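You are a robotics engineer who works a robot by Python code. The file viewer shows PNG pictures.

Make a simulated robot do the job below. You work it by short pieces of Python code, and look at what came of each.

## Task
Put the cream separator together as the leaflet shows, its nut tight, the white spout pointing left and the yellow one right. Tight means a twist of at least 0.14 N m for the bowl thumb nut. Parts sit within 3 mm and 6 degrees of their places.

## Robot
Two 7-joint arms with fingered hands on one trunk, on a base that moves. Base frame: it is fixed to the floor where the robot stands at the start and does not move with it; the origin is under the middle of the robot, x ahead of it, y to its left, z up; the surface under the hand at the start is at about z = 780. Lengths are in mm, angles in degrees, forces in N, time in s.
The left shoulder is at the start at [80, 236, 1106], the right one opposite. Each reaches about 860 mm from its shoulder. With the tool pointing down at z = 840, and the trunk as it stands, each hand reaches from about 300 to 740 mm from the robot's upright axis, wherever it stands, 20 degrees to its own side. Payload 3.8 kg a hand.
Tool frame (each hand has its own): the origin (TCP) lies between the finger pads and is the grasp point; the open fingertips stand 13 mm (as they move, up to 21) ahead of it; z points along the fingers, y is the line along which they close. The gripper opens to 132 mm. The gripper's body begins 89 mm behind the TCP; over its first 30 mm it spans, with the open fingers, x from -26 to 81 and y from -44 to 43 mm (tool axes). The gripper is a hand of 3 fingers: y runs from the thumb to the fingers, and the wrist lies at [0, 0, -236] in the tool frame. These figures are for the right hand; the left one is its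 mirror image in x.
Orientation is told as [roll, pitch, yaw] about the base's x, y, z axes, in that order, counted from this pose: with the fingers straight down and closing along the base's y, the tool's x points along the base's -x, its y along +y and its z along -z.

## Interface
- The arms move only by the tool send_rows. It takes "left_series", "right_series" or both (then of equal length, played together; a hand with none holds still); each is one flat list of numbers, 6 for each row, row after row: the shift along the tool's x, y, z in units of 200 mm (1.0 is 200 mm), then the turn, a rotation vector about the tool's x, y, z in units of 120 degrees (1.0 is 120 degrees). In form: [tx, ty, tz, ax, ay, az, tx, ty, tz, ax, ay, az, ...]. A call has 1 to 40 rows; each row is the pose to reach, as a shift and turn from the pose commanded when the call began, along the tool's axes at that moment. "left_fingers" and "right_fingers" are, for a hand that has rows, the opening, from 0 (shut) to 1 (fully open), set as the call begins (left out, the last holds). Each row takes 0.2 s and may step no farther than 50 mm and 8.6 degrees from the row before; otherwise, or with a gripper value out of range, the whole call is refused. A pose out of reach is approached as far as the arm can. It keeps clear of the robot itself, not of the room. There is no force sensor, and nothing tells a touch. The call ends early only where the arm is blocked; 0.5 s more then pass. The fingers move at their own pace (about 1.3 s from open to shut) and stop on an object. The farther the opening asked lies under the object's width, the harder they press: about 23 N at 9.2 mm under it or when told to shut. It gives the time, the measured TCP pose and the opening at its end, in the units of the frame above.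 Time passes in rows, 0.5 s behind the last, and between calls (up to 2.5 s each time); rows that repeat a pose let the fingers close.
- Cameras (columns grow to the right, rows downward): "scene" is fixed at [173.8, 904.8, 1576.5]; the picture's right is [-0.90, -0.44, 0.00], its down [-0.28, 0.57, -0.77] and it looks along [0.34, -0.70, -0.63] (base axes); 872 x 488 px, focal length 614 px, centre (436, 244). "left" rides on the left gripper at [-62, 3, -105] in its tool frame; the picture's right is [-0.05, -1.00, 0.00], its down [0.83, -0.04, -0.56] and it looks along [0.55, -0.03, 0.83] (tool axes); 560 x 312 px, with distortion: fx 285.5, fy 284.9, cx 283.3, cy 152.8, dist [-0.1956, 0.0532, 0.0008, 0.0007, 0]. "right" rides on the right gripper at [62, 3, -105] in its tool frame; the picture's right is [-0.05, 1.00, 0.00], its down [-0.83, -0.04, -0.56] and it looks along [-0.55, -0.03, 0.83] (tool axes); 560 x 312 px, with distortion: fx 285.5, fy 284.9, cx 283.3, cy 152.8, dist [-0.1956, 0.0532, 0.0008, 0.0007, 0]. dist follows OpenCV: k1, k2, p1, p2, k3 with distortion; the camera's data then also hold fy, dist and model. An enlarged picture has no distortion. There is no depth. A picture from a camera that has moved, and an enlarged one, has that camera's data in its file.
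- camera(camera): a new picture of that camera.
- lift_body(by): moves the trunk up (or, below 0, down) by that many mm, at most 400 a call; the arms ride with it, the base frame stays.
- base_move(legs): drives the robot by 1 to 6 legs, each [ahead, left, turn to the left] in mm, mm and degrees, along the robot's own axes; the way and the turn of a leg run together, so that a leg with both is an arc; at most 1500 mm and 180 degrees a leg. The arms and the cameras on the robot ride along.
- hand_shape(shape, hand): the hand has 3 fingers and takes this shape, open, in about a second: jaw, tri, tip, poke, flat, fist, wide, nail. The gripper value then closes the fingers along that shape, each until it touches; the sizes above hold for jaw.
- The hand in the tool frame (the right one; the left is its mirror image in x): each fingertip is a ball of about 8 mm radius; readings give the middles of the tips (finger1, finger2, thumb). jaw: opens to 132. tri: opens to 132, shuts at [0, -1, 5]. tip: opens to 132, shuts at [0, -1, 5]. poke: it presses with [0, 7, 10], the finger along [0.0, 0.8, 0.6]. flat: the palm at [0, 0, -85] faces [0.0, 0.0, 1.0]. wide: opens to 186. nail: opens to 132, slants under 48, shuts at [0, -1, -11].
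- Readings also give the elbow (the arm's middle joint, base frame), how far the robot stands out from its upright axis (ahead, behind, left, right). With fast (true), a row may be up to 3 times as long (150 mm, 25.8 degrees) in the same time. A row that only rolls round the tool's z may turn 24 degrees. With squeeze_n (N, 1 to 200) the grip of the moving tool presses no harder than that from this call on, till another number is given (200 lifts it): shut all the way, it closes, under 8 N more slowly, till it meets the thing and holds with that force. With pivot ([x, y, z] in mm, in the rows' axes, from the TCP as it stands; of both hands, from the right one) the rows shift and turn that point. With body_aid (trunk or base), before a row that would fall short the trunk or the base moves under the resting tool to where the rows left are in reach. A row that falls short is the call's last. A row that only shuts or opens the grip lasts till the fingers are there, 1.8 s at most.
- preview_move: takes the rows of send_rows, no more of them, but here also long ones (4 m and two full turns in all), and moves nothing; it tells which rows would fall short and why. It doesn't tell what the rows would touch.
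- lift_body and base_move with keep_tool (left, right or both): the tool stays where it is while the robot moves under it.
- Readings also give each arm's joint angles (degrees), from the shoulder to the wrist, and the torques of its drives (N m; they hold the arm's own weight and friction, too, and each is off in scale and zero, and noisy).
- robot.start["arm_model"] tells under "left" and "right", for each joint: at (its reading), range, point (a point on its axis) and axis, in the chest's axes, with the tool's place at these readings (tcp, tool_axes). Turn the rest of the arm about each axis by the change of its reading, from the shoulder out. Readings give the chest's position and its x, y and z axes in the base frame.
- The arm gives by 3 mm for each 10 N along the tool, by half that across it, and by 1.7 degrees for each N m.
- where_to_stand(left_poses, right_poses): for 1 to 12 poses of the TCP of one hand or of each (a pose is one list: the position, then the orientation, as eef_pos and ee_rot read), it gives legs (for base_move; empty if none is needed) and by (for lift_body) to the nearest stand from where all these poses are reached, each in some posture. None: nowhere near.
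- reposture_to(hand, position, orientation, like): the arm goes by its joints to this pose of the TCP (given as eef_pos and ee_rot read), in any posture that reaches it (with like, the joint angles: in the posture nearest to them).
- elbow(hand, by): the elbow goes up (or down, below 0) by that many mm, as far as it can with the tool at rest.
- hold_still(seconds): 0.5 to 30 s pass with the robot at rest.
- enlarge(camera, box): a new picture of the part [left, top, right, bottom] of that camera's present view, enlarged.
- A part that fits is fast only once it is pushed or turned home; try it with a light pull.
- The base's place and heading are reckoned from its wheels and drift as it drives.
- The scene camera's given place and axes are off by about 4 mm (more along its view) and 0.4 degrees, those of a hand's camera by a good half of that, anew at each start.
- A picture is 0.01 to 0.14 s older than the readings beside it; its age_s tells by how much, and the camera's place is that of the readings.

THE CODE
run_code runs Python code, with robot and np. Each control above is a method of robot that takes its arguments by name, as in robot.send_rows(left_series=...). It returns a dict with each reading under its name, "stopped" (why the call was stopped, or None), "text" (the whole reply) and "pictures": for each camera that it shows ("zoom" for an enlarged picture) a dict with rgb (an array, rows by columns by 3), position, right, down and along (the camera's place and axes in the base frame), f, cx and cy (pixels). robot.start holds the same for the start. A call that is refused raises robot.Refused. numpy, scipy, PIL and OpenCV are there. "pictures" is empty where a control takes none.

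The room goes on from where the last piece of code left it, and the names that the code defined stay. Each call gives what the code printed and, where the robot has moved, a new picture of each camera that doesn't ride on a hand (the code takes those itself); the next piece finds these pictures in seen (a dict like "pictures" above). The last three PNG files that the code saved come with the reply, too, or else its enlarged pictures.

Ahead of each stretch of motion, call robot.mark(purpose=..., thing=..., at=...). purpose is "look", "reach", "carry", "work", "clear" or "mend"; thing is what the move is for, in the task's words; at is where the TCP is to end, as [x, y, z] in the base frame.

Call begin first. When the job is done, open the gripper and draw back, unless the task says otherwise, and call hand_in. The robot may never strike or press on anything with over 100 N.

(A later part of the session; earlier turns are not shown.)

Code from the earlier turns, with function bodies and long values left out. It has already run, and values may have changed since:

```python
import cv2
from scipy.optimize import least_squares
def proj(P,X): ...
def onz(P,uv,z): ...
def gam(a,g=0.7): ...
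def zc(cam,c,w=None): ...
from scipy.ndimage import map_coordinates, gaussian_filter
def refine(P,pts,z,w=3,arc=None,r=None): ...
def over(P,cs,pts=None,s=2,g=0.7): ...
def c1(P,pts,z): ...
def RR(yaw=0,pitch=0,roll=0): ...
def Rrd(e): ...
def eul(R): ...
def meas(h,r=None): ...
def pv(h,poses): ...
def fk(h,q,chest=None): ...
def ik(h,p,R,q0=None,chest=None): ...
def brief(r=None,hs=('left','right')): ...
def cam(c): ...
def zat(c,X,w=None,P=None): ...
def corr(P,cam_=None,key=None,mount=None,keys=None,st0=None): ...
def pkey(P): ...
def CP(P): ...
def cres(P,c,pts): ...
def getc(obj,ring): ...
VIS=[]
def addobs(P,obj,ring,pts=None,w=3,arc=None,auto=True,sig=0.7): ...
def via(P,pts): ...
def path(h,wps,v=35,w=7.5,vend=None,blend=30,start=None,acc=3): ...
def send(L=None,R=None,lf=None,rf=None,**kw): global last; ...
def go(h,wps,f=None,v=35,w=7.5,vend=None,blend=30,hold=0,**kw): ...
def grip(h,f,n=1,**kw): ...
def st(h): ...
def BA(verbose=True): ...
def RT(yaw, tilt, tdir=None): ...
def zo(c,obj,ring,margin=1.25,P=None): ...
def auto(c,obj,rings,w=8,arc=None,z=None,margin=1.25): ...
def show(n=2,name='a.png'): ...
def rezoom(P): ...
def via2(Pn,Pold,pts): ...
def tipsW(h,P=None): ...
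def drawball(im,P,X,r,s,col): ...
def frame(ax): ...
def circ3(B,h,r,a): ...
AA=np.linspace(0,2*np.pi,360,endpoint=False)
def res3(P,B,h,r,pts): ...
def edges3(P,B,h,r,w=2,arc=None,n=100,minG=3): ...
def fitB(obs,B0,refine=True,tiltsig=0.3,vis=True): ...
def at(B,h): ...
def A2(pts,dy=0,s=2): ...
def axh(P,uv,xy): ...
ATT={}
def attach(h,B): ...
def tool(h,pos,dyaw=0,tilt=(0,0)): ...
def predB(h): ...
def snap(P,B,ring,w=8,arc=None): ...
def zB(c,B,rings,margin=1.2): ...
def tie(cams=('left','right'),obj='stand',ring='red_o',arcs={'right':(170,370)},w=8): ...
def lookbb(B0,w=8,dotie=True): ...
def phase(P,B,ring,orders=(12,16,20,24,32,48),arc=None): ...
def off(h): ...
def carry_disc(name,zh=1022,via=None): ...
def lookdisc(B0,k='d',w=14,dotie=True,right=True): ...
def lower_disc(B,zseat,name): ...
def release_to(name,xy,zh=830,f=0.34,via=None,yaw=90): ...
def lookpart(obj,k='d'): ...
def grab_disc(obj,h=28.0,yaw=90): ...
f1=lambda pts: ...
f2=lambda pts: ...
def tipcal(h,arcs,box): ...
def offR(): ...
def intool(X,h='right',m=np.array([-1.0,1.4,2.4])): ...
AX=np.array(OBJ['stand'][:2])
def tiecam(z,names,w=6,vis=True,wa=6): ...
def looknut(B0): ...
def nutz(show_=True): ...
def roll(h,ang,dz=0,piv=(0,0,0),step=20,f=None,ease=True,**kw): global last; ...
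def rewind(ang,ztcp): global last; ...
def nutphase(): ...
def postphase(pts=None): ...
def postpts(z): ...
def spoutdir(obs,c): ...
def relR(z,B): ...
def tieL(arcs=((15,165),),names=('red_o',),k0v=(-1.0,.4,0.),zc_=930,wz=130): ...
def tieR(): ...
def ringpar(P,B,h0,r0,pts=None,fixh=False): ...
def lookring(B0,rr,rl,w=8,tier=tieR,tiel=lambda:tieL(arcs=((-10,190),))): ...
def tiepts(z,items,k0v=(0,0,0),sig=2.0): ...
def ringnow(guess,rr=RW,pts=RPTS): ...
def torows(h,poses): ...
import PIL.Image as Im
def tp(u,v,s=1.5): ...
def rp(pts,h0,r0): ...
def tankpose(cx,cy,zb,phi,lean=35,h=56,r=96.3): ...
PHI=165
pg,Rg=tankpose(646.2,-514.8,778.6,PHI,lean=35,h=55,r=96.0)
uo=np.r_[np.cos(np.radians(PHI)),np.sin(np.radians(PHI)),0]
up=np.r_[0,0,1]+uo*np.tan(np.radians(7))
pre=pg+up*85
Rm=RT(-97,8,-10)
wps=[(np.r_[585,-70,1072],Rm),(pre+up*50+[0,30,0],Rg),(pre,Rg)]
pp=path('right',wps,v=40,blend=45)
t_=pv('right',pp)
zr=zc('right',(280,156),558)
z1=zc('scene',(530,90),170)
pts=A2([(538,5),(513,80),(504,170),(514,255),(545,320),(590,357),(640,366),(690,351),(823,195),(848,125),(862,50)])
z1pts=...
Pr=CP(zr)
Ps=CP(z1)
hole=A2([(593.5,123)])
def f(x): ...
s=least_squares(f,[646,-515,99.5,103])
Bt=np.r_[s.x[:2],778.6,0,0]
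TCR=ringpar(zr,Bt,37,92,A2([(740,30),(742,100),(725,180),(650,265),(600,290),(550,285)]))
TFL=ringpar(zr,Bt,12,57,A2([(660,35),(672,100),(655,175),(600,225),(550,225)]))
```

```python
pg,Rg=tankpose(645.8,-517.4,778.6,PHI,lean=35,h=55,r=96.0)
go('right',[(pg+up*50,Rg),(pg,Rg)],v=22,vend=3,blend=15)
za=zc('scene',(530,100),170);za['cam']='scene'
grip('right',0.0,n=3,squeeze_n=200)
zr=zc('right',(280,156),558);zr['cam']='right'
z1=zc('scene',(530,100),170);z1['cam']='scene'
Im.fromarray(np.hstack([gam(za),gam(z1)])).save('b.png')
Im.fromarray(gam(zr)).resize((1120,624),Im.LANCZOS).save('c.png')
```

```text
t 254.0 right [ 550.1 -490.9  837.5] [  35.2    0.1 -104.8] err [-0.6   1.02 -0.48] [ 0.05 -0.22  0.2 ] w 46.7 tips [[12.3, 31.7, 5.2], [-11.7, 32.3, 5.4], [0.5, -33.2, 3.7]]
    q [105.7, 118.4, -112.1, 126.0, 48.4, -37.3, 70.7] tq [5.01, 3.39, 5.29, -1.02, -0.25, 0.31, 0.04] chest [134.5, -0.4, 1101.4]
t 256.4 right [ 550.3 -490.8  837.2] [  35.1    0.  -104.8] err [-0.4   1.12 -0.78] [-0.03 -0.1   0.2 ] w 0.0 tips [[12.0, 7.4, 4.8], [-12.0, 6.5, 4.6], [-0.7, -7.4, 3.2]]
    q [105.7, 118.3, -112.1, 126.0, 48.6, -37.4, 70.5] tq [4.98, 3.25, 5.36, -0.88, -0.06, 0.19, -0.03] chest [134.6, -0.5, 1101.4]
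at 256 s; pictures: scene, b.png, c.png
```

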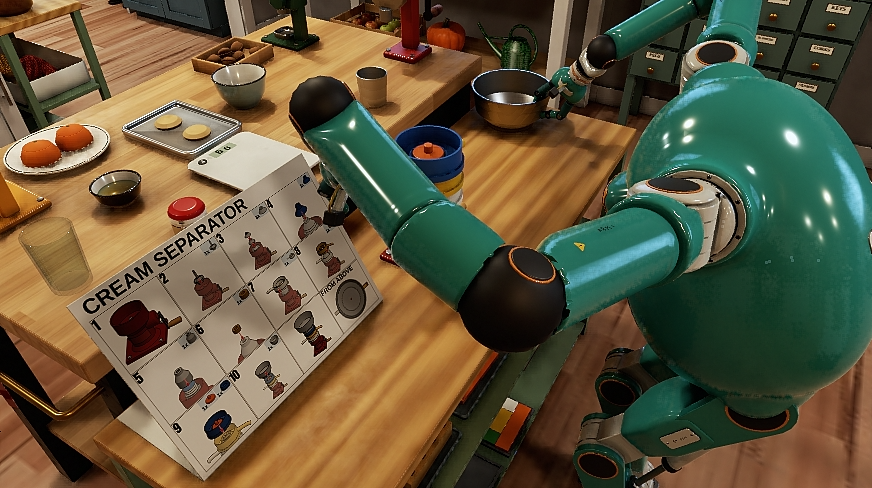

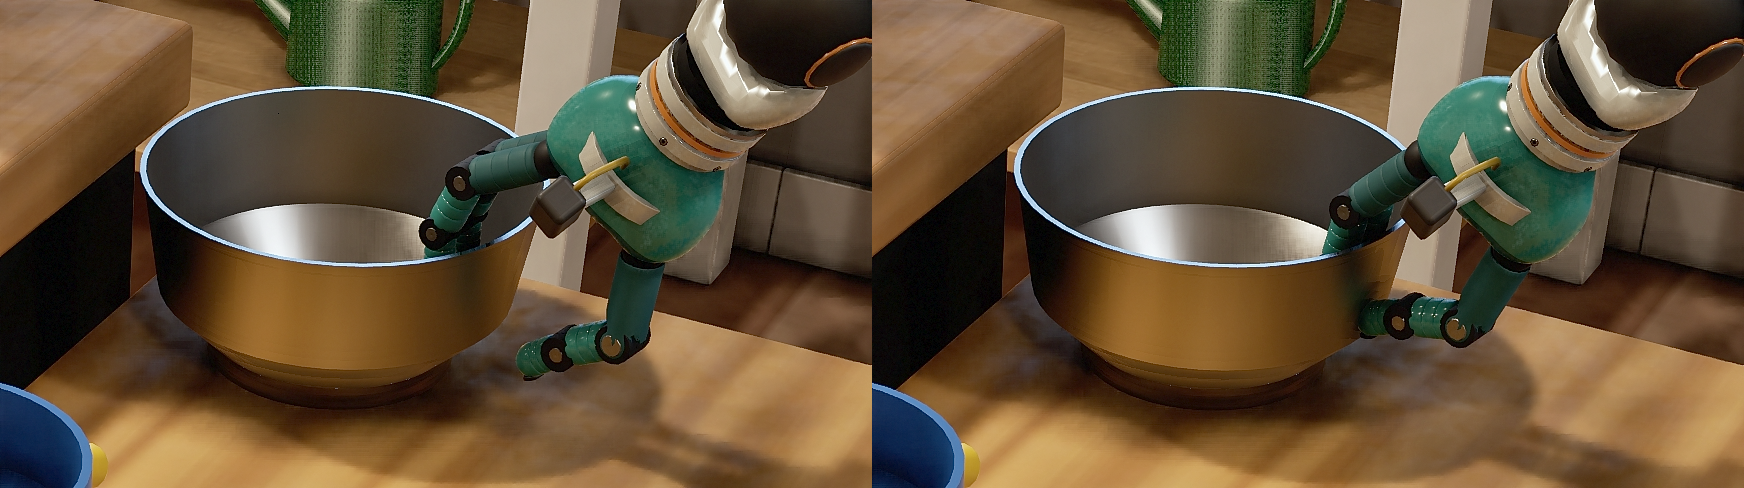

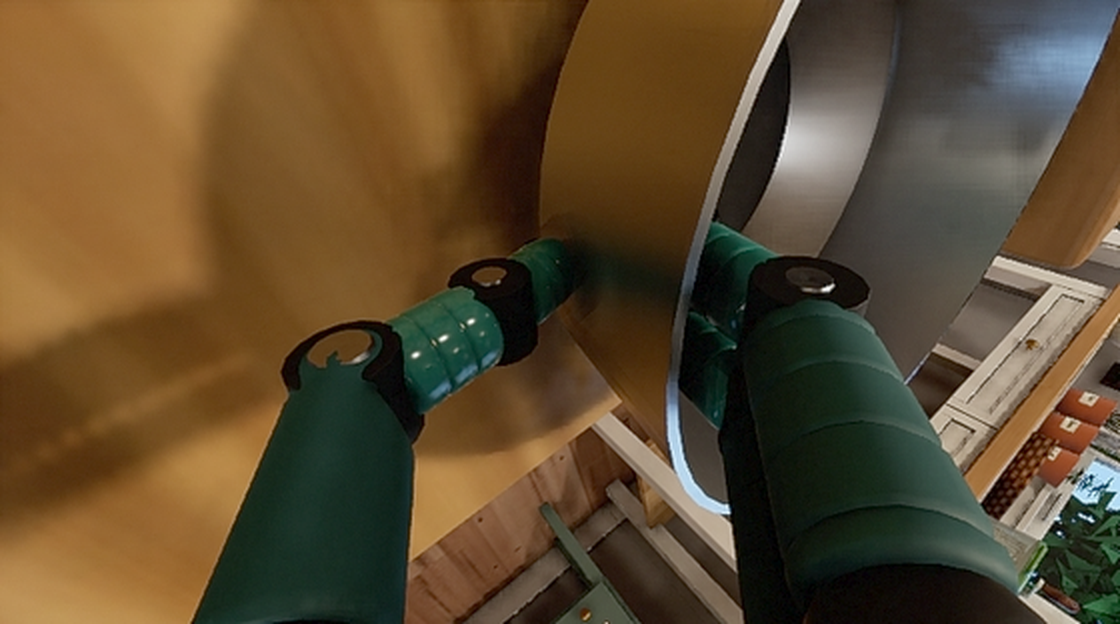

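```python
robot.mark(purpose='carry',thing='steel tank',at=[511,19,1078])
zr0=zr
go('right',[(pg+[0,0,20],Rg)],v=8)
zr=zc('right',(280,156),558);zr['cam']='right'
z2=zc('scene',(530,100),170);z2['cam']='scene'
Im.fromarray(np.hstack([gam(z1),gam(z2)])).save('b.png')
Im.fromarray(gam(zr)).resize((1120,624),Im.LANCZOS).save('c.png')
```

```text
t 257.8 right [ 550.9 -492.   858. ] [  34.8    0.  -104.9] err [ 0.2  -0.08  0.02] [0.05 0.19 0.1 ] w 0.0 tips [[12.1, 8.3, 6.0], [-11.8, 7.6, 6.3], [-0.7, -7.4, 3.2]]
    q [106.3, 120.4, -108.5, 126.6, 55.1, -39.8, 64.8] tq [6.24, 3.24, 6.89, -1.93, -0.5, 0.63, -0.09] chest [134.7, -0.6, 1101.4]
at 258 s; pictures: scene, b.png, c.png
```

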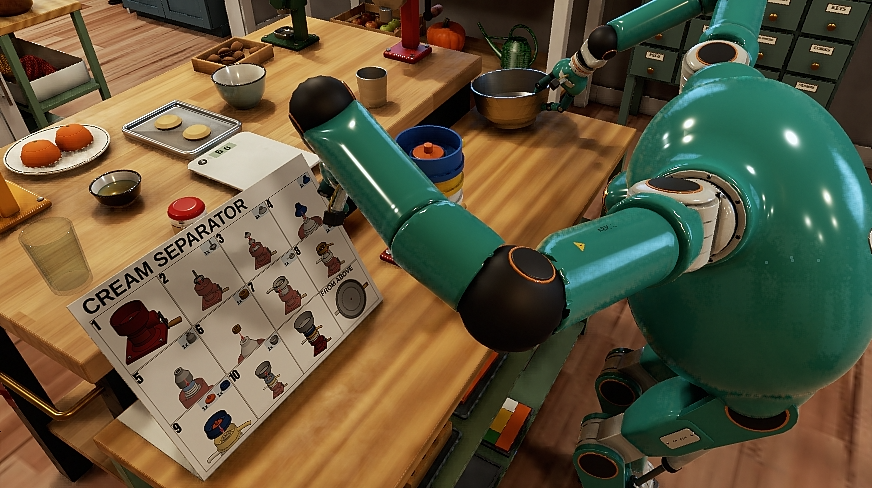

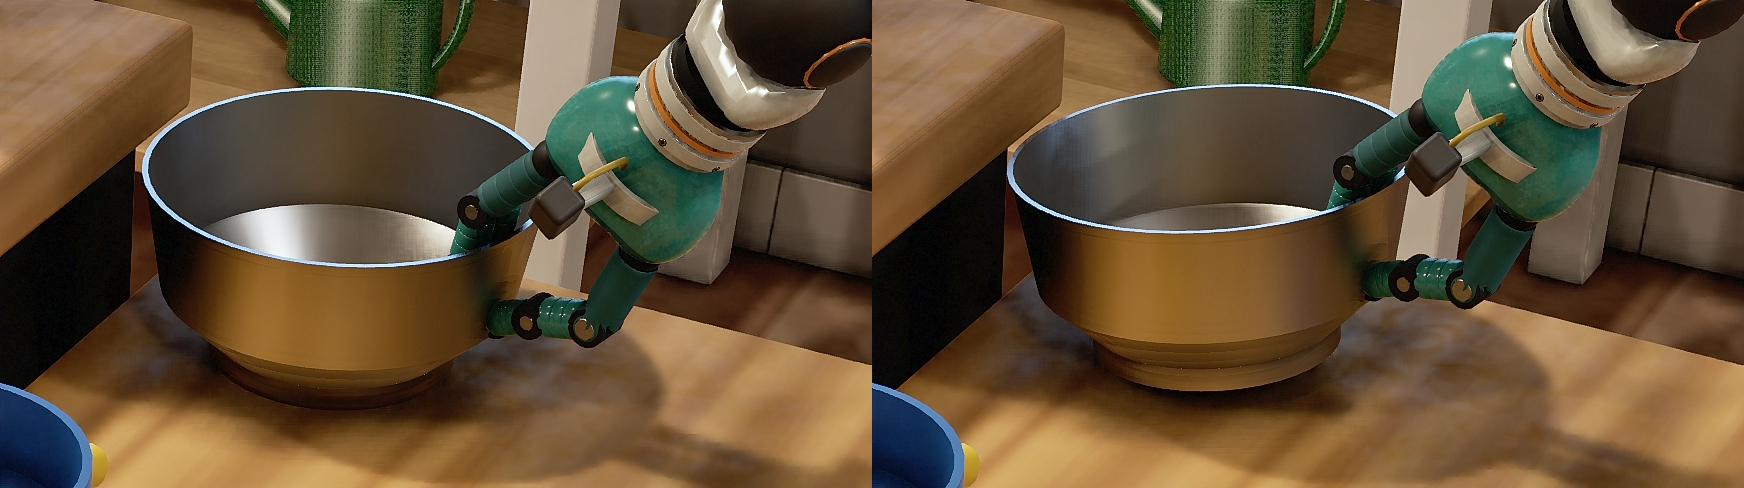

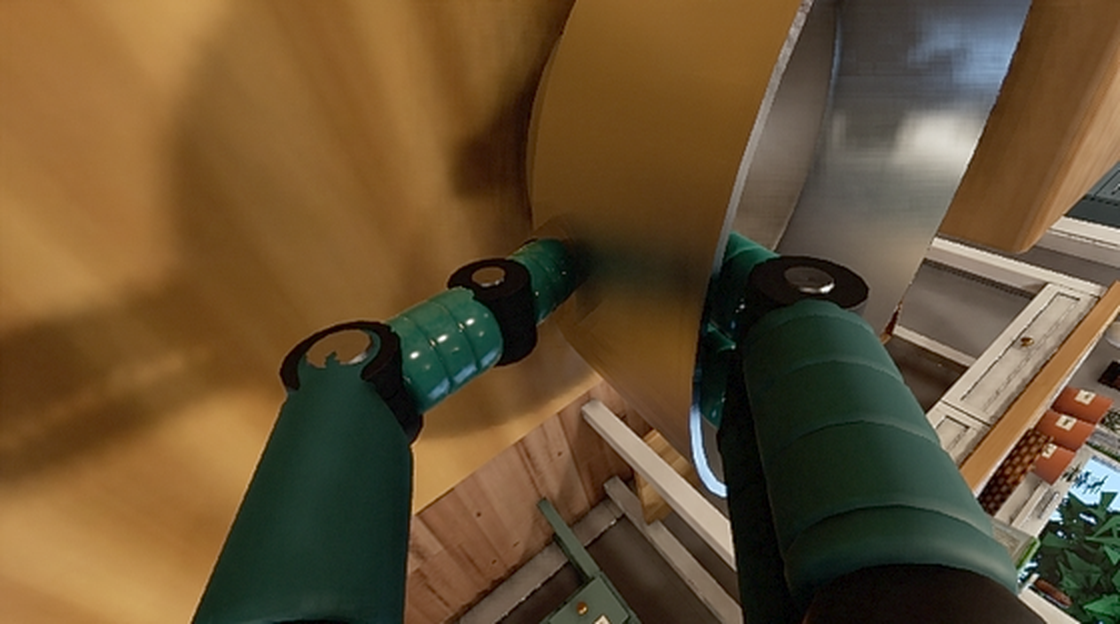

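```python
VIS.clear()
TR=(99.6,104.0)
Bt0=fitB([(z1,TR,np.array([(142,168),(330,87),(355,268),(220,245),(470,252),(220,102),(480,118)],float))],np.r_[646,-517,778.6,0,0],vis=False)
Bt1=fitB([(z2,TR,np.array([(1007-872,175),(1240-872,84),(1160-872,234),(1060-872,220),(1300-872,218),(1080-872,111),(1370-872,100)],float))],np.r_[636,-517,787,0.1,0],vis=False)
Rg2=RT(PHI+90,43,PHI+180)
go('right',[(pg+[0,0,55],Rg2)],v=14,w=3)
zr=zc('right',(280,156),558);zr['cam']='right'
z3=zc('scene',(530,90),170);z3['cam']='scene'
Im.fromarray(gam(z3)).resize((1744,976),Im.LANCZOS).save('b.png')
Im.fromarray(gam(zr)).resize((1120,624),Im.LANCZOS).save('c.png')
```

```text
B [ 656.49 -542.86  763.92] tilt deg [-0.2   0.06] res [(75, 0.28)]
B [ 643.96 -531.23  778.47] tilt deg [ 7.81 -1.99] res [(75, 0.33)]
t 259.4 right [ 550.8 -493.2  892. ] [  42.9    0.  -105. ] err [ 0.1  -1.28 -0.98] [ 0.03  0.1  -0.  ] w 0.0 tips [[12.1, 8.3, 6.0], [-11.8, 7.6, 6.3], [-0.7, -7.4, 3.2]]
    q [112.1, 125.9, -112.3, 131.6, 44.2, -39.9, 70.7] tq [5.06, 1.56, 7.82, -1.45, -0.8, 0.74, -0.02] chest [134.2, 0.2, 1103.2]
at 259 s; pictures: scene, b.png, c.png
```

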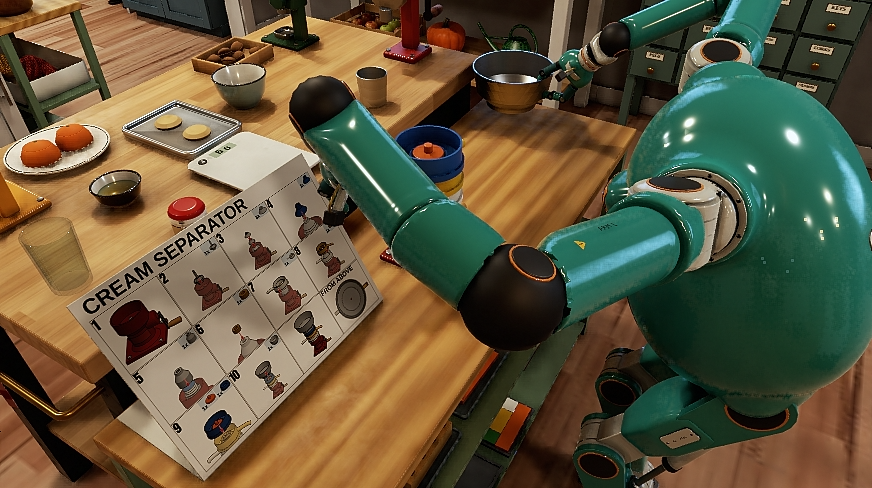

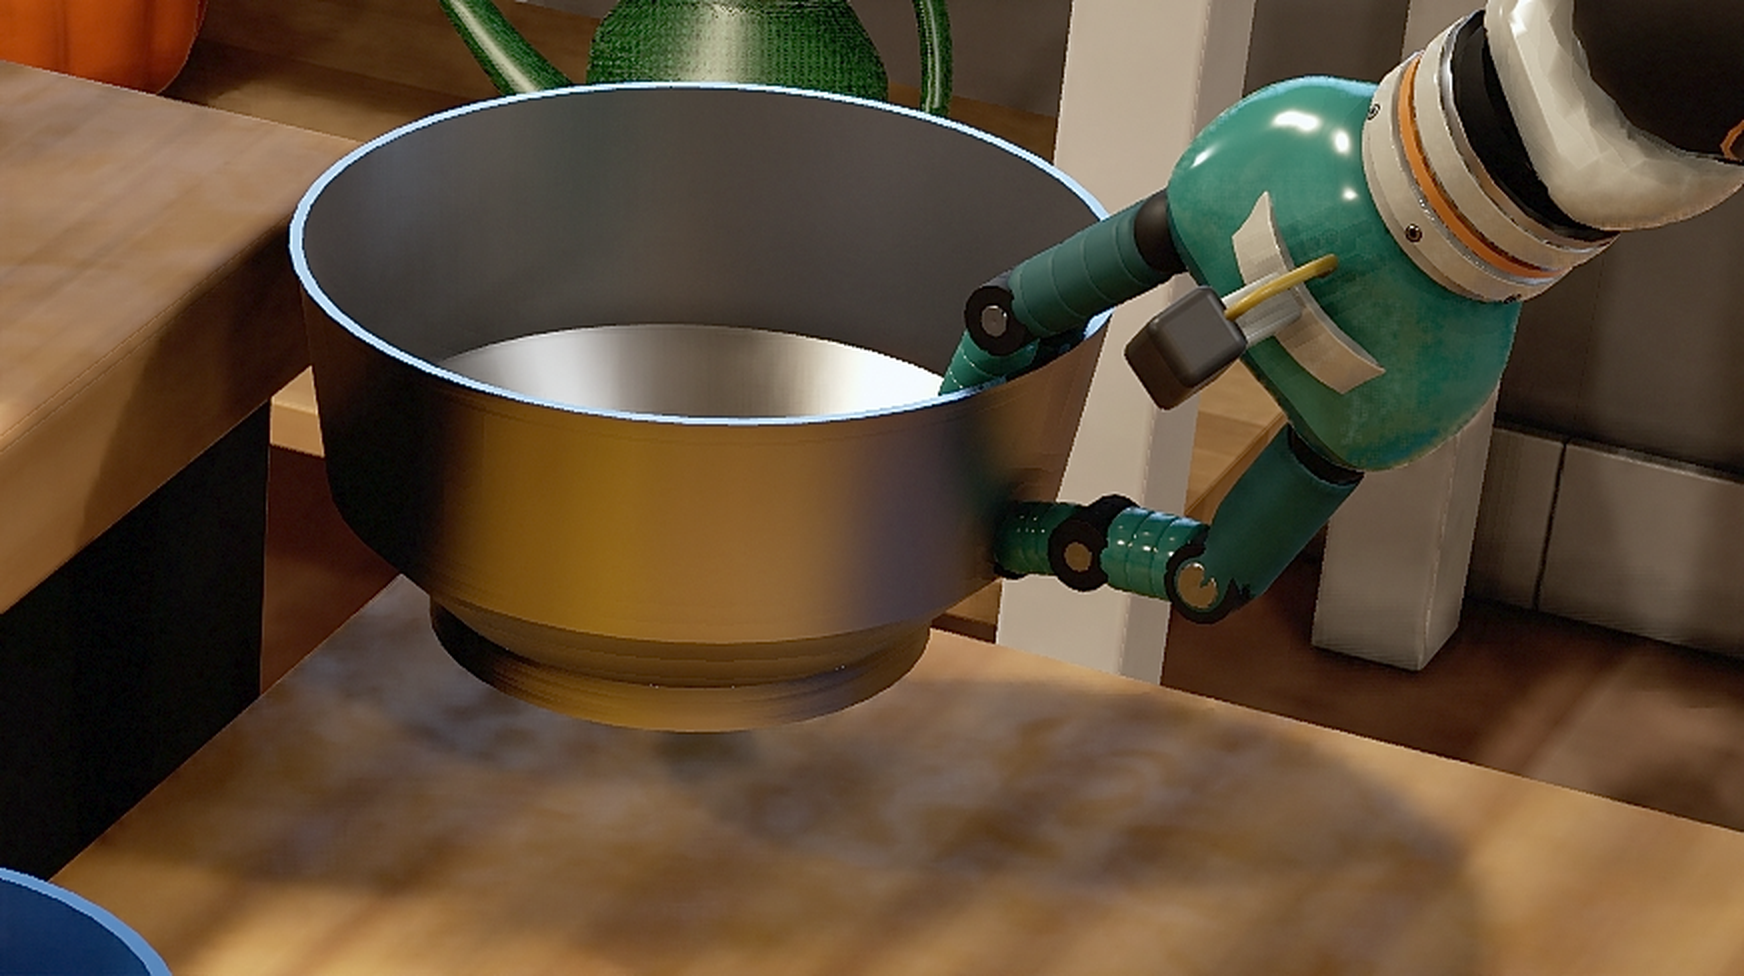

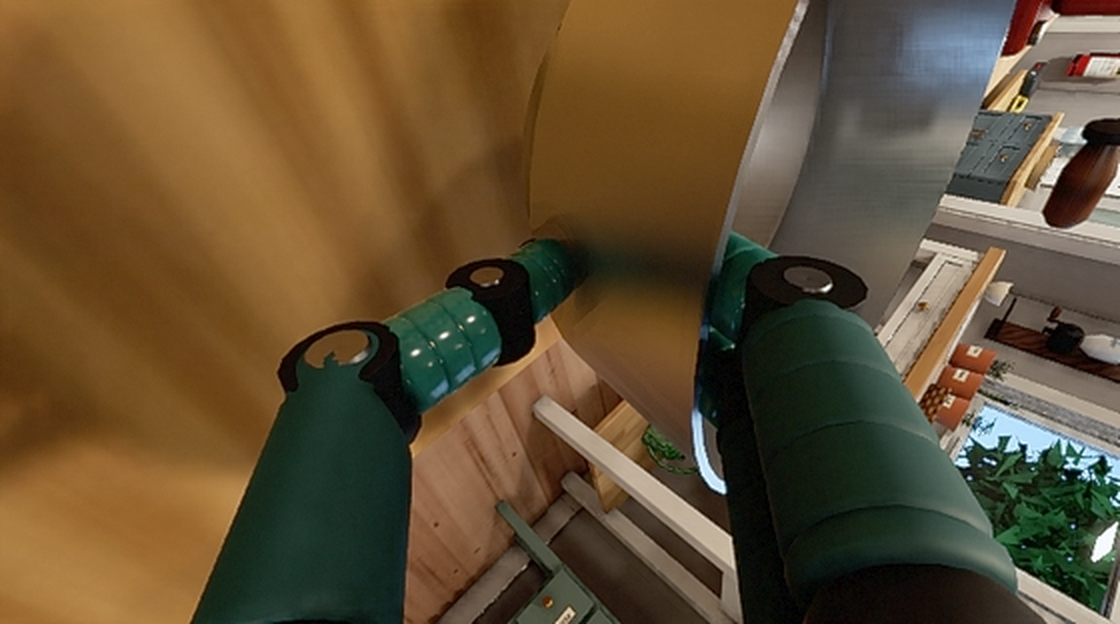

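```python
VIS.clear()
p3=np.array([(289,240),(690,81),(730,425),(400,365),(940,403),(400,126),(950,121),(1080,186),(540,410)],float)/2
Bt=fitB([(z3,(99.6,102.6),p3,'keep'),(z3,(0,64.5),np.array([(431,620),(470,678),(560,714),(700,732),(830,713),(900,680),(929,635)],float)/2,'keep')],np.r_[646,-517,833,0,0])
Bt0=fitB([(z1,(99.6,102.6),np.array([(142,168),(330,87),(355,268),(220,245),(470,252),(220,102),(480,118)],float),'keep')],np.r_[646,-517,778.6,0,0],vis=False)
show(1)
# geometric estimate of the tank in the hand: turned about the pinch
Bh=np.r_[645.8,-517.4,778.6+55,Bt[3]-Bt0[3],Bt[4]-Bt0[4]]
print(np.degrees(Bh[3:]))
```

```text
B [ 644.18 -512.66  833.24] tilt deg [0.88 0.48] res [(9, 0.37), (7, 0.47)]
B [ 654.99 -537.48  766.94] tilt deg [-0.07  0.79] res [(7, 0.17)]
[ 0.95 -0.31]
at 259 s; pictures: a.png
```

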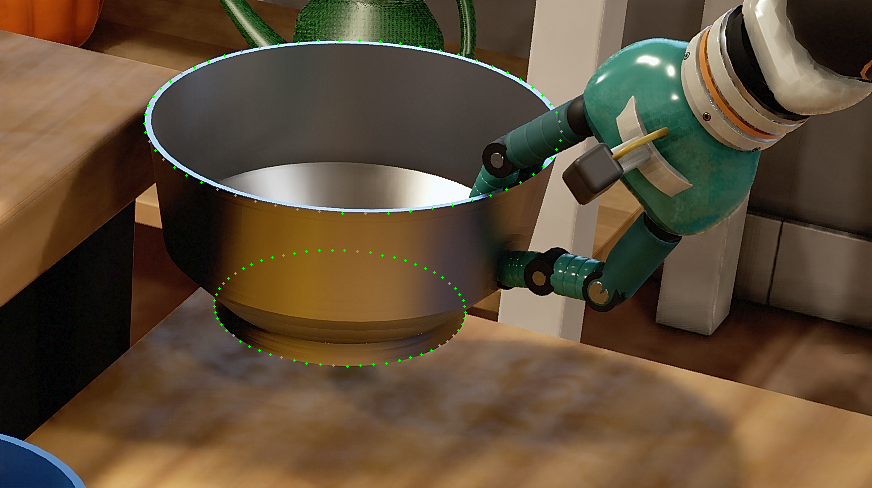

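```python
Bh[:3]=[645.2,-517.2,832.0]
attach('right',Bh)
wps=[tool('right',[655,-500,930],2),tool('right',[690,-270,1058],22),tool('right',[600.6,61.2,1060],42),tool('right',[600.6,61.2,1038],42)]
pp=path('right',wps,v=28,w=4,blend=45,vend=2.5);t_=pv('right',pp);print(len(pp),t_[:300])
q=None
for p_,R_ in pp[::2]+pp[-1:]:
    q,e=ik('right',p_,R_,q0=q);d_,Rr_=ATT['right'];print(np.round(p_+R_@d_),np.round(q),round(e,2))
```

```text
30 every row is in reach
right fingertips at the last pose, as now bent (base frame): [[515.0, 31.0, 1098.0], [525.0, 10.0, 1098.0], [509.0, 15.0, 1090.0]]
[ 646. -516.  838.] [ 112.  127. -111.  132.   46.  -41.   69.] 0.0
[ 650. -509.  878.] [ 114.  129. -104.  133.   56.  -45.   61.] 0.0
[ 657. -487.  930.] [118. 130. -96. 134.  68. -52.  53.] 0.0
[ 666. -437.  965.] [122. 126. -90. 135.  74. -58.  52.] 0.0
[ 674. -383.  995.] [125. 121. -86. 136.  79. -63.  52.] 0.0
[ 682. -329. 1025.] [129. 114. -82. 135.  83. -67.  52.] 0.0
[ 686. -272. 1051.] [133. 107. -79. 133.  87. -71.  54.] 0.0
[ 675. -211. 1058.] [135. 100. -78. 135.  88. -73.  60.] 0.0
[ 659. -151. 1059.] [137.  92. -77. 137.  87. -74.  67.] 0.0
[ 643.  -92. 1059.] [139.  83. -76. 138.  87. -75.  73.] 0.0
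[ 628.  -37. 1059.] [141.  75. -76. 137.  86. -76.  79.] 0.0
[ 616.    7. 1060.] [143.  68. -75. 136.  85. -76.  82.] 0.0
[ 607.   39. 1057.] [144.  62. -76. 134.  84. -76.  85.] 0.0
[ 601.   61. 1051.] [144.  59. -76. 133.  83. -76.  87.] 0.0
[ 601.   61. 1040.] [143.  58. -77. 134.  81. -75.  88.] 0.0
[ 601.   61. 1038.] [143.  58. -77. 135.  81. -75.  88.] 0.0
at 259 s; pictures: scene
```

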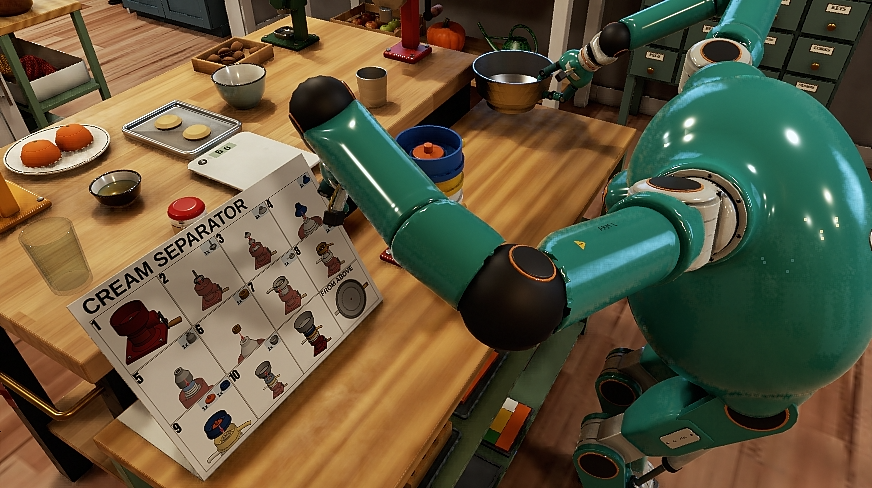

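```python
zs0=zat('scene',np.r_[AX,1060],190);zl0=zat('left',np.r_[AX,1040],300)
go('right',wps,v=28,w=4,blend=45,vend=2.5)
zs=zat('scene',np.r_[AX,1060],190);zl=zat('left',np.r_[AX,1040],300)
Im.fromarray(np.hstack([gam(zs0),gam(zs)])).save('b.png')
Im.fromarray(np.hstack([gam(zl0),gam(zl)])).resize((1680,468),Im.LANCZOS).save('c.png')
```

```text
t 265.8 right [ 511.6   16.7 1095.5] [ 44.3  -0.3 -63.1] err [-0.9   0.37 -1.78] [-0.08 -0.38 -0.1 ] w 0.0 tips [[12.1, 6.4, 4.8], [-12.1, 6.8, 5.3], [-0.7, -7.4, 3.2]]
    q [139.1, 57.1, -72.9, 135.0, 79.4, -78.8, 88.5] tq [14.48, 4.42, 6.67, -4.67, -1.41, 0.05, -0.09] chest [134.1, 0.5, 1103.3]
at 266 s; pictures: scene, b.png, c.png
```

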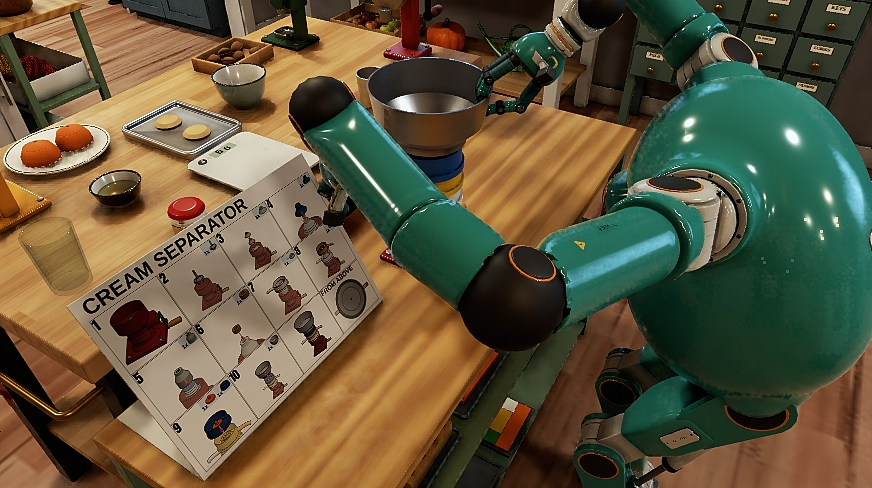

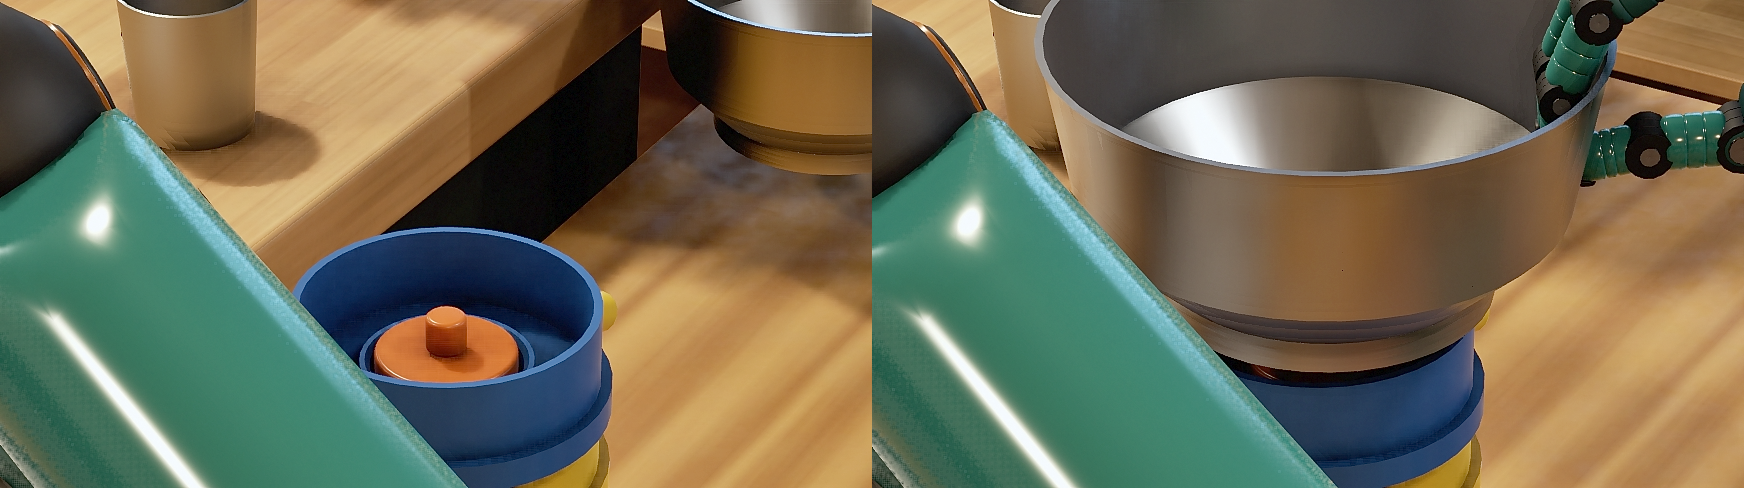

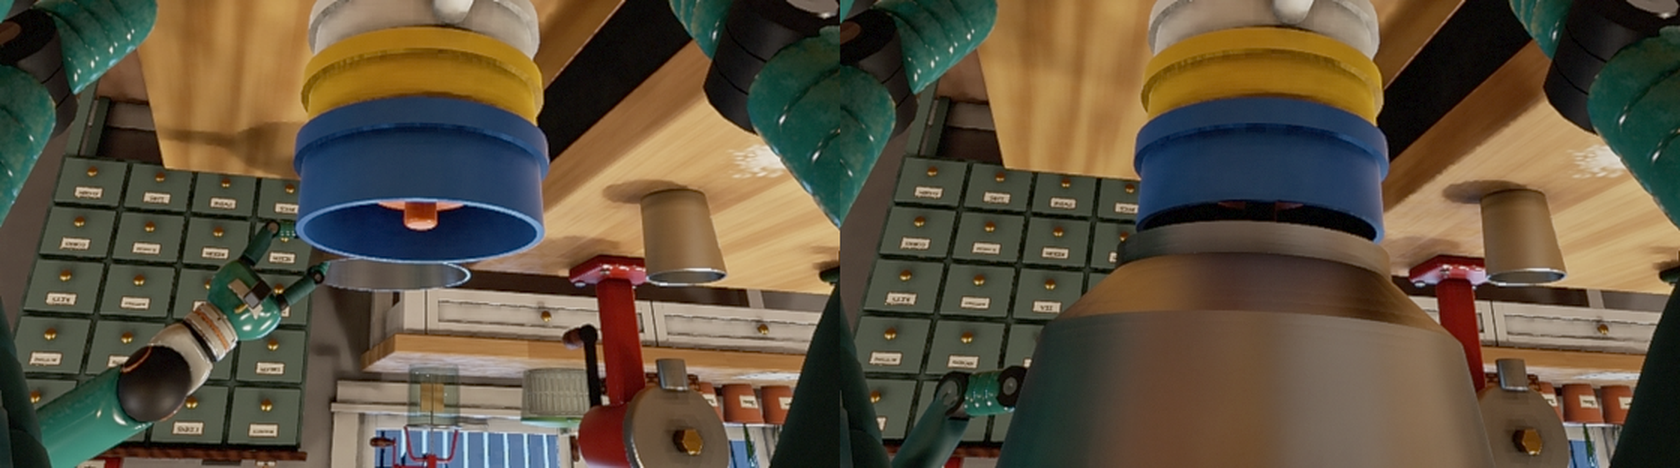

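```python
zs2=zc('scene',(428,115),190);zs2['cam']='scene'
zl2=zat('left',np.r_[AX,1035],130)
zl3=zc('left',(280,200),400);zl3['cam']='left'
Im.fromarray(gam(zs2)).resize((1744,976),Im.LANCZOS).save('a.png')
Im.fromarray(gam(zl2)).resize((1680,936),Im.LANCZOS).save('b.png')
Im.fromarray(gam(zl3)).resize((1680,936),Im.LANCZOS).save('c.png')
```

```text
at 266 s; pictures: a.png, b.png, c.png
```

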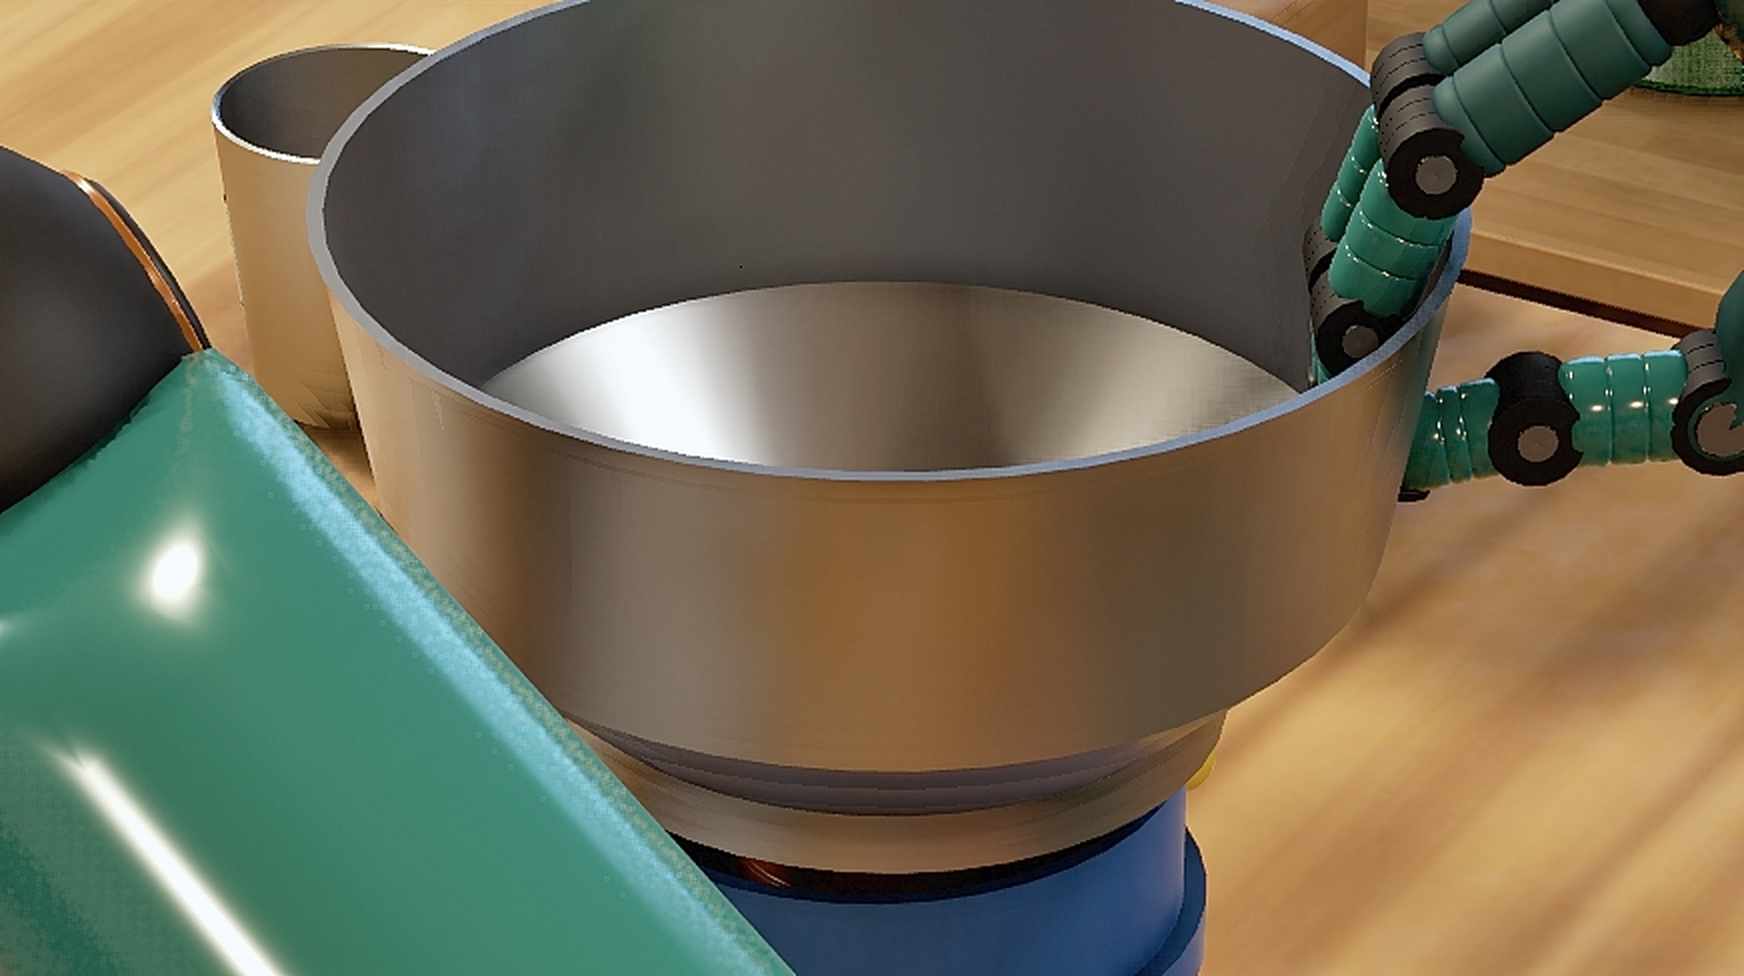

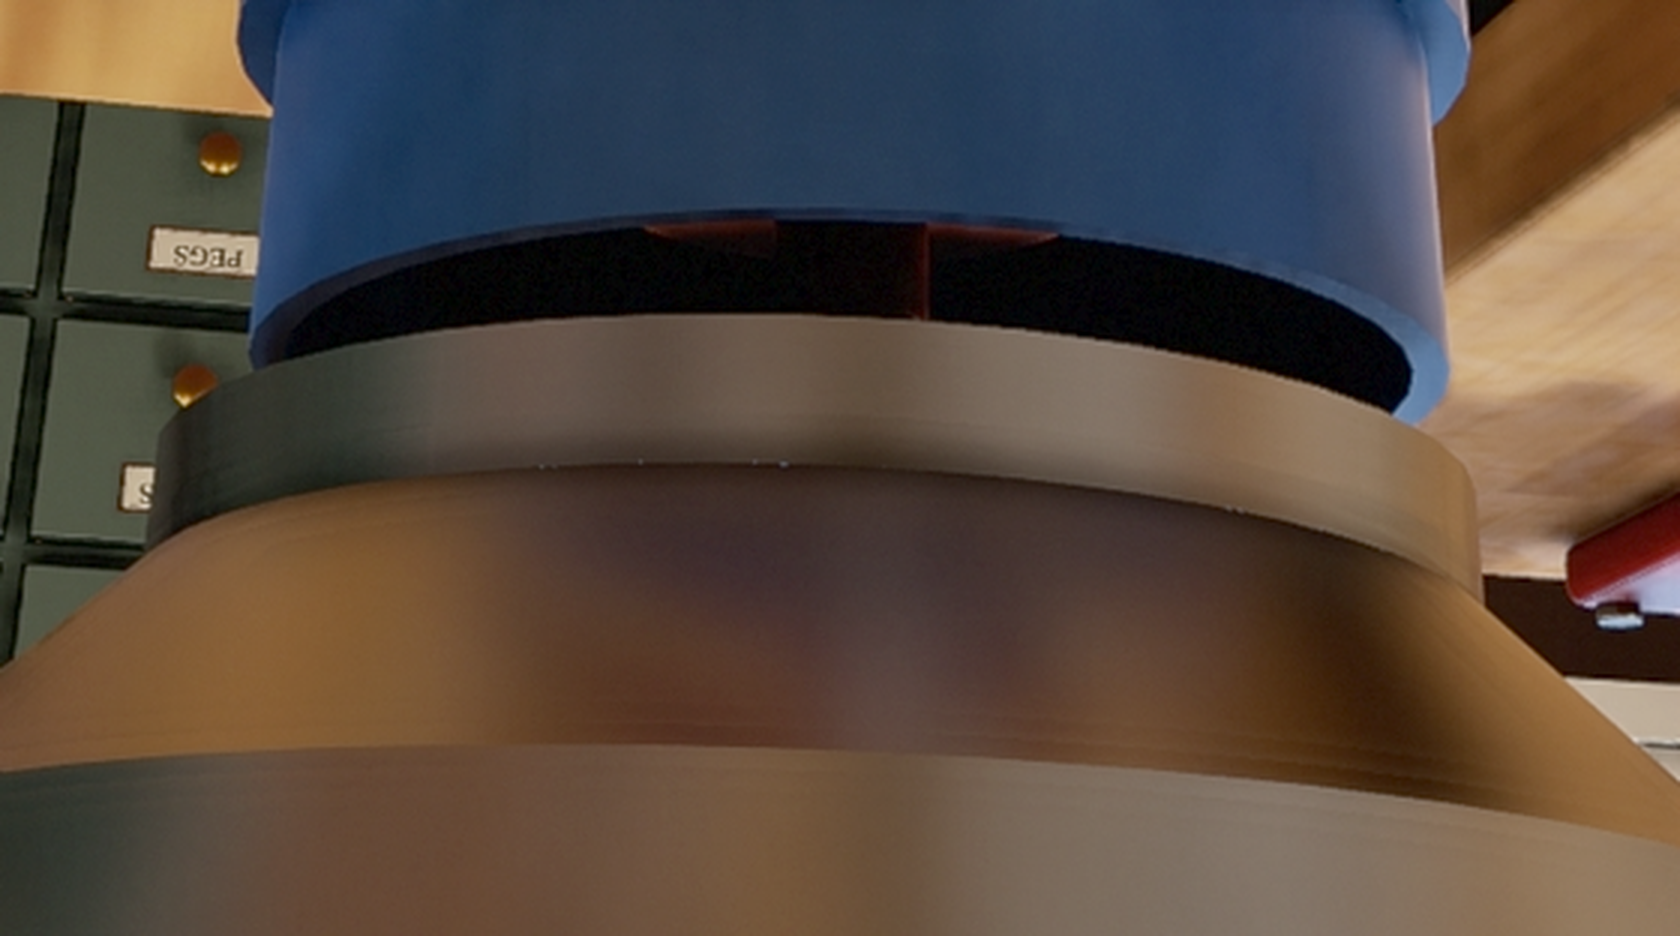

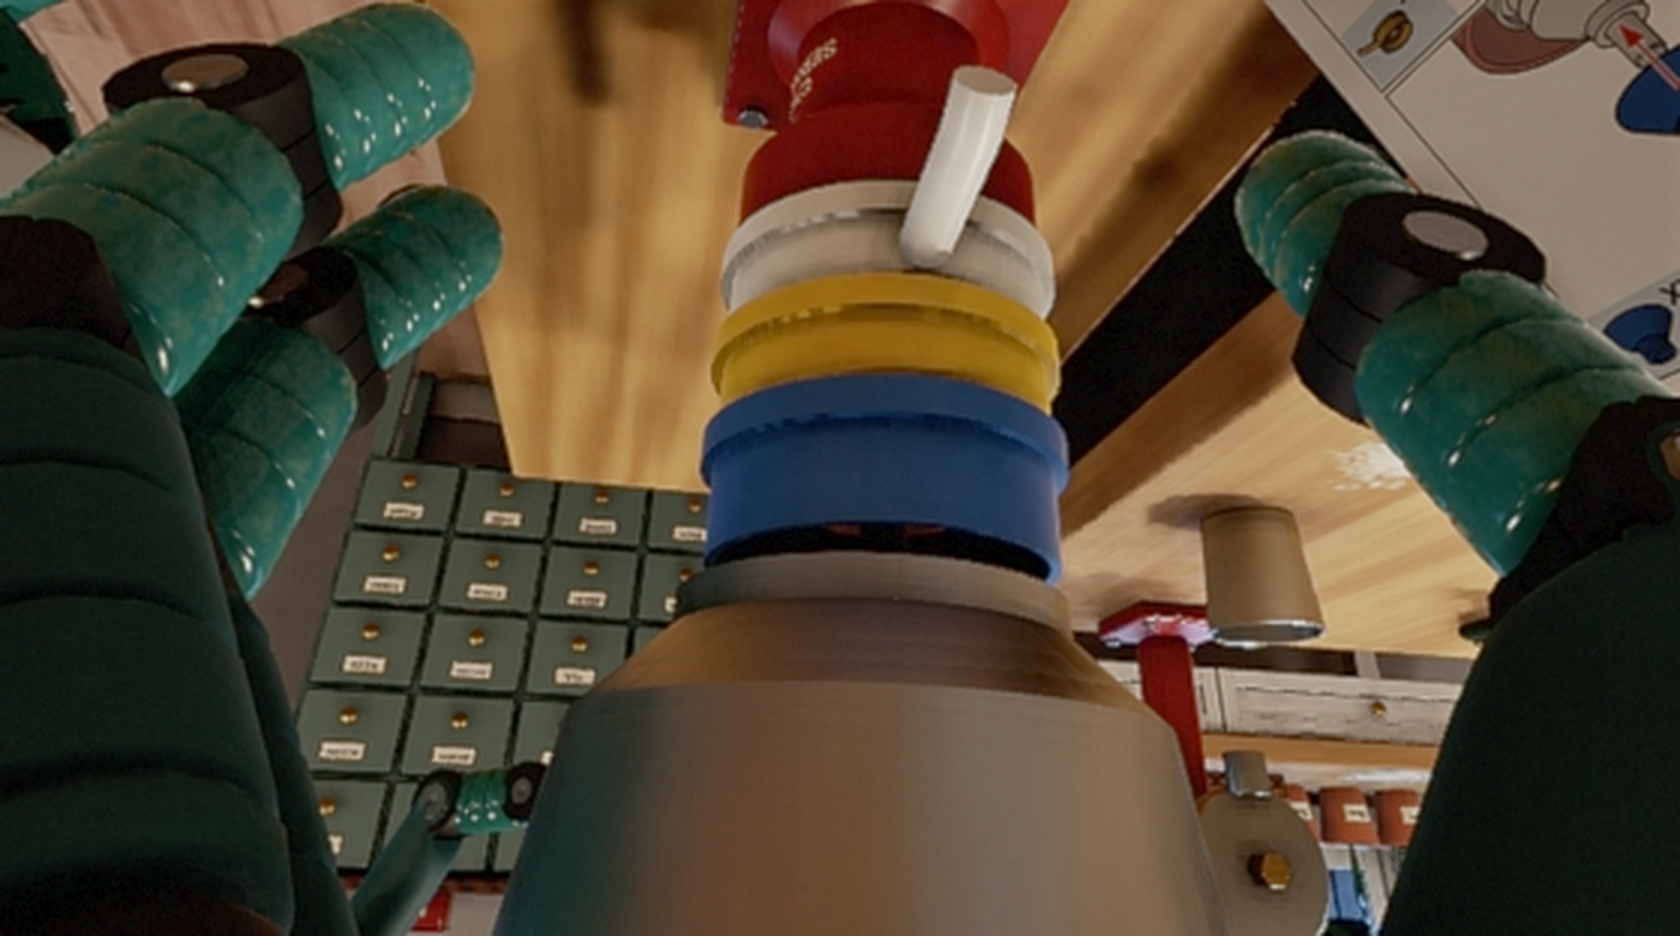

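```python
BCH=np.r_[600.8,61.2,983.3,0,0]
A3=lambda p:np.array(p,float)/3
A2s=lambda p:np.array(p,float)/2
def shifted(P,k):
    Q=dict(CP(P));Q['position']=Q['position']+k;return Q
def refine_pts(P,pts,w=2.0,B=None,ring=None):
    # move each picked point along the model's normal to the strongest edge
    p=proj(P,circ3(B,*ring,AA));k=((pts[:,None]-p[None])**2).sum(2).argmin(1)
    t=p[(k+1)%360]-p[k-1];t/=np.linalg.norm(t,axis=1,keepdims=True);nn=np.stack([t[:,1],-t[:,0]],1)
    im=gaussian_filter(P['rgb'].astype(float),(0.8,0.8,0));s=np.arange(-w,w+.01,.125);out=[]
    for pi,ni in zip(pts,nn):
        q=pi+s[:,None]*ni
        v=np.stack([map_coordinates(im[...,c],[q[:,1]-.5,q[:,0]-.5],order=1,mode='nearest') for c in range(3)],1)
        g=gaussian_filter(np.linalg.norm(np.gradient(v,axis=0),axis=1),3);j=g.argmax()
        out.append(q[j] if 0<j<len(s)-1 else pi)
    return np.array(out)
ch_s=np.array([(296,292),(330,252),(430,227),(540,243),(602,305),(585,345),(520,378),(440,387),(370,380)],float)
ch_l=A3([(252,350),(300,297),(400,254),(600,217),(850,208),(1100,227),(1300,278),(1420,335),(1448,385)])
obsT=dict(
 l_sk=(zl2,'l','sk',A3([(165,425),(220,388),(300,357),(450,327),(650,314),(850,315),(1050,332),(1250,367),(1400,418),(1465,465)])),
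 l_sh=(zl2,'l','sh',A3([(10,771),(200,753),(500,744),(900,753),(1300,786),(1670,844)])),
 s_rim=(zs2,'s','rim',A2s([(306,210),(330,140),(430,55),(575,5),(1205,4),(1320,47),(1471,235),(1440,315),(1340,388),(1150,455),(900,481),(650,458),(450,390),(345,305)])),
 s_sk=(zs2,'s','sk',A2s([(670,832),(760,862),(880,875),(1000,866),(1100,838),(1180,792),(1220,745)])),
 s_sh=(zs2,'s','sh',A2s([(620,730),(750,760),(900,772),(1050,760),(1200,718),(1320,650),(1365,600)])),
 s_cr=(zs2,'s','cr',A2s([(490,380),(600,325),(750,290),(900,281),(1050,294),(1200,336),(1295,388)])))
def tankfit(obsT,chl,B0,par0=None,freepar=True):
    par0=np.array([100,103,38,95,38,92.] if par0 is None else par0)
    O={k:list(v) for k,v in obsT.items()};C={'s':[zs0,ch_s.copy()],'l':list(chl)}
    def unpack(x):
        return x[:5],{'s':x[5:8],'l':x[8:11]},{'sk':(0,64.5),'rim':x[11:13],'sh':x[13:15],'cr':x[15:17]}
    def f(x):
        B,K,Rr=unpack(x);r=[res3(shifted(C[c][0],K[c]),BCH,44,60,C[c][1]) for c in C]
        r+=[res3(shifted(P,K[c]),B,*Rr[n],p) for P,c,n,p in O.values()]
        r+=[x[5:8]/15,x[8:11]/5,(x[11:]-par0)*(0.1 if freepar else 10)]
        return np.concatenate(r)
    x=np.r_[B0,np.zeros(6),par0]
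    for it in range(2):
        s=least_squares(f,x,loss='soft_l1',f_scale=0.4,x_scale=[1,1,1,.02,.02]+[1]*12);x=s.x;B,K,Rr=unpack(x)
        if it==0:
            for c in C: C[c][1]=refine_pts(shifted(C[c][0],K[c]),C[c][1],1.5,BCH,(44,60))
            for k,o in O.items(): o[3]=refine_pts(shifted(o[0],K[o[1]]),o[3],1.5,B,Rr[o[2]])
    cov=np.linalg.inv(s.jac.T@s.jac)*0.3**2
    print('tank',B[:3],'tilt',np.degrees(B[3:]),'sd',np.sqrt(np.diag(cov))[:3],'K',K,'par',x[11:],'res',np.abs(s.fun).mean().round(2),np.abs(s.fun).max().round(2))
    return B,K,x[11:]
Bt,KT,PT=tankfit(obsT,(zl2,ch_l),predB('right'))
print(predB('right'))
```

```text
tank [ 597.23   61.99 1038.32] tilt [-0.68  0.17] sd [0.11 0.36 0.15] K {'s': array([0.34, 1.48, 0.92]), 'l': array([-0.56,  3.02,  1.27])} par [100.22 103.63  38.27  92.13  39.48  90.7 ] res 0.52 3.48
[ 600.6   61.2 1038.     0.     0. ]
at 266 s; pictures: none, as the robot has not moved
```

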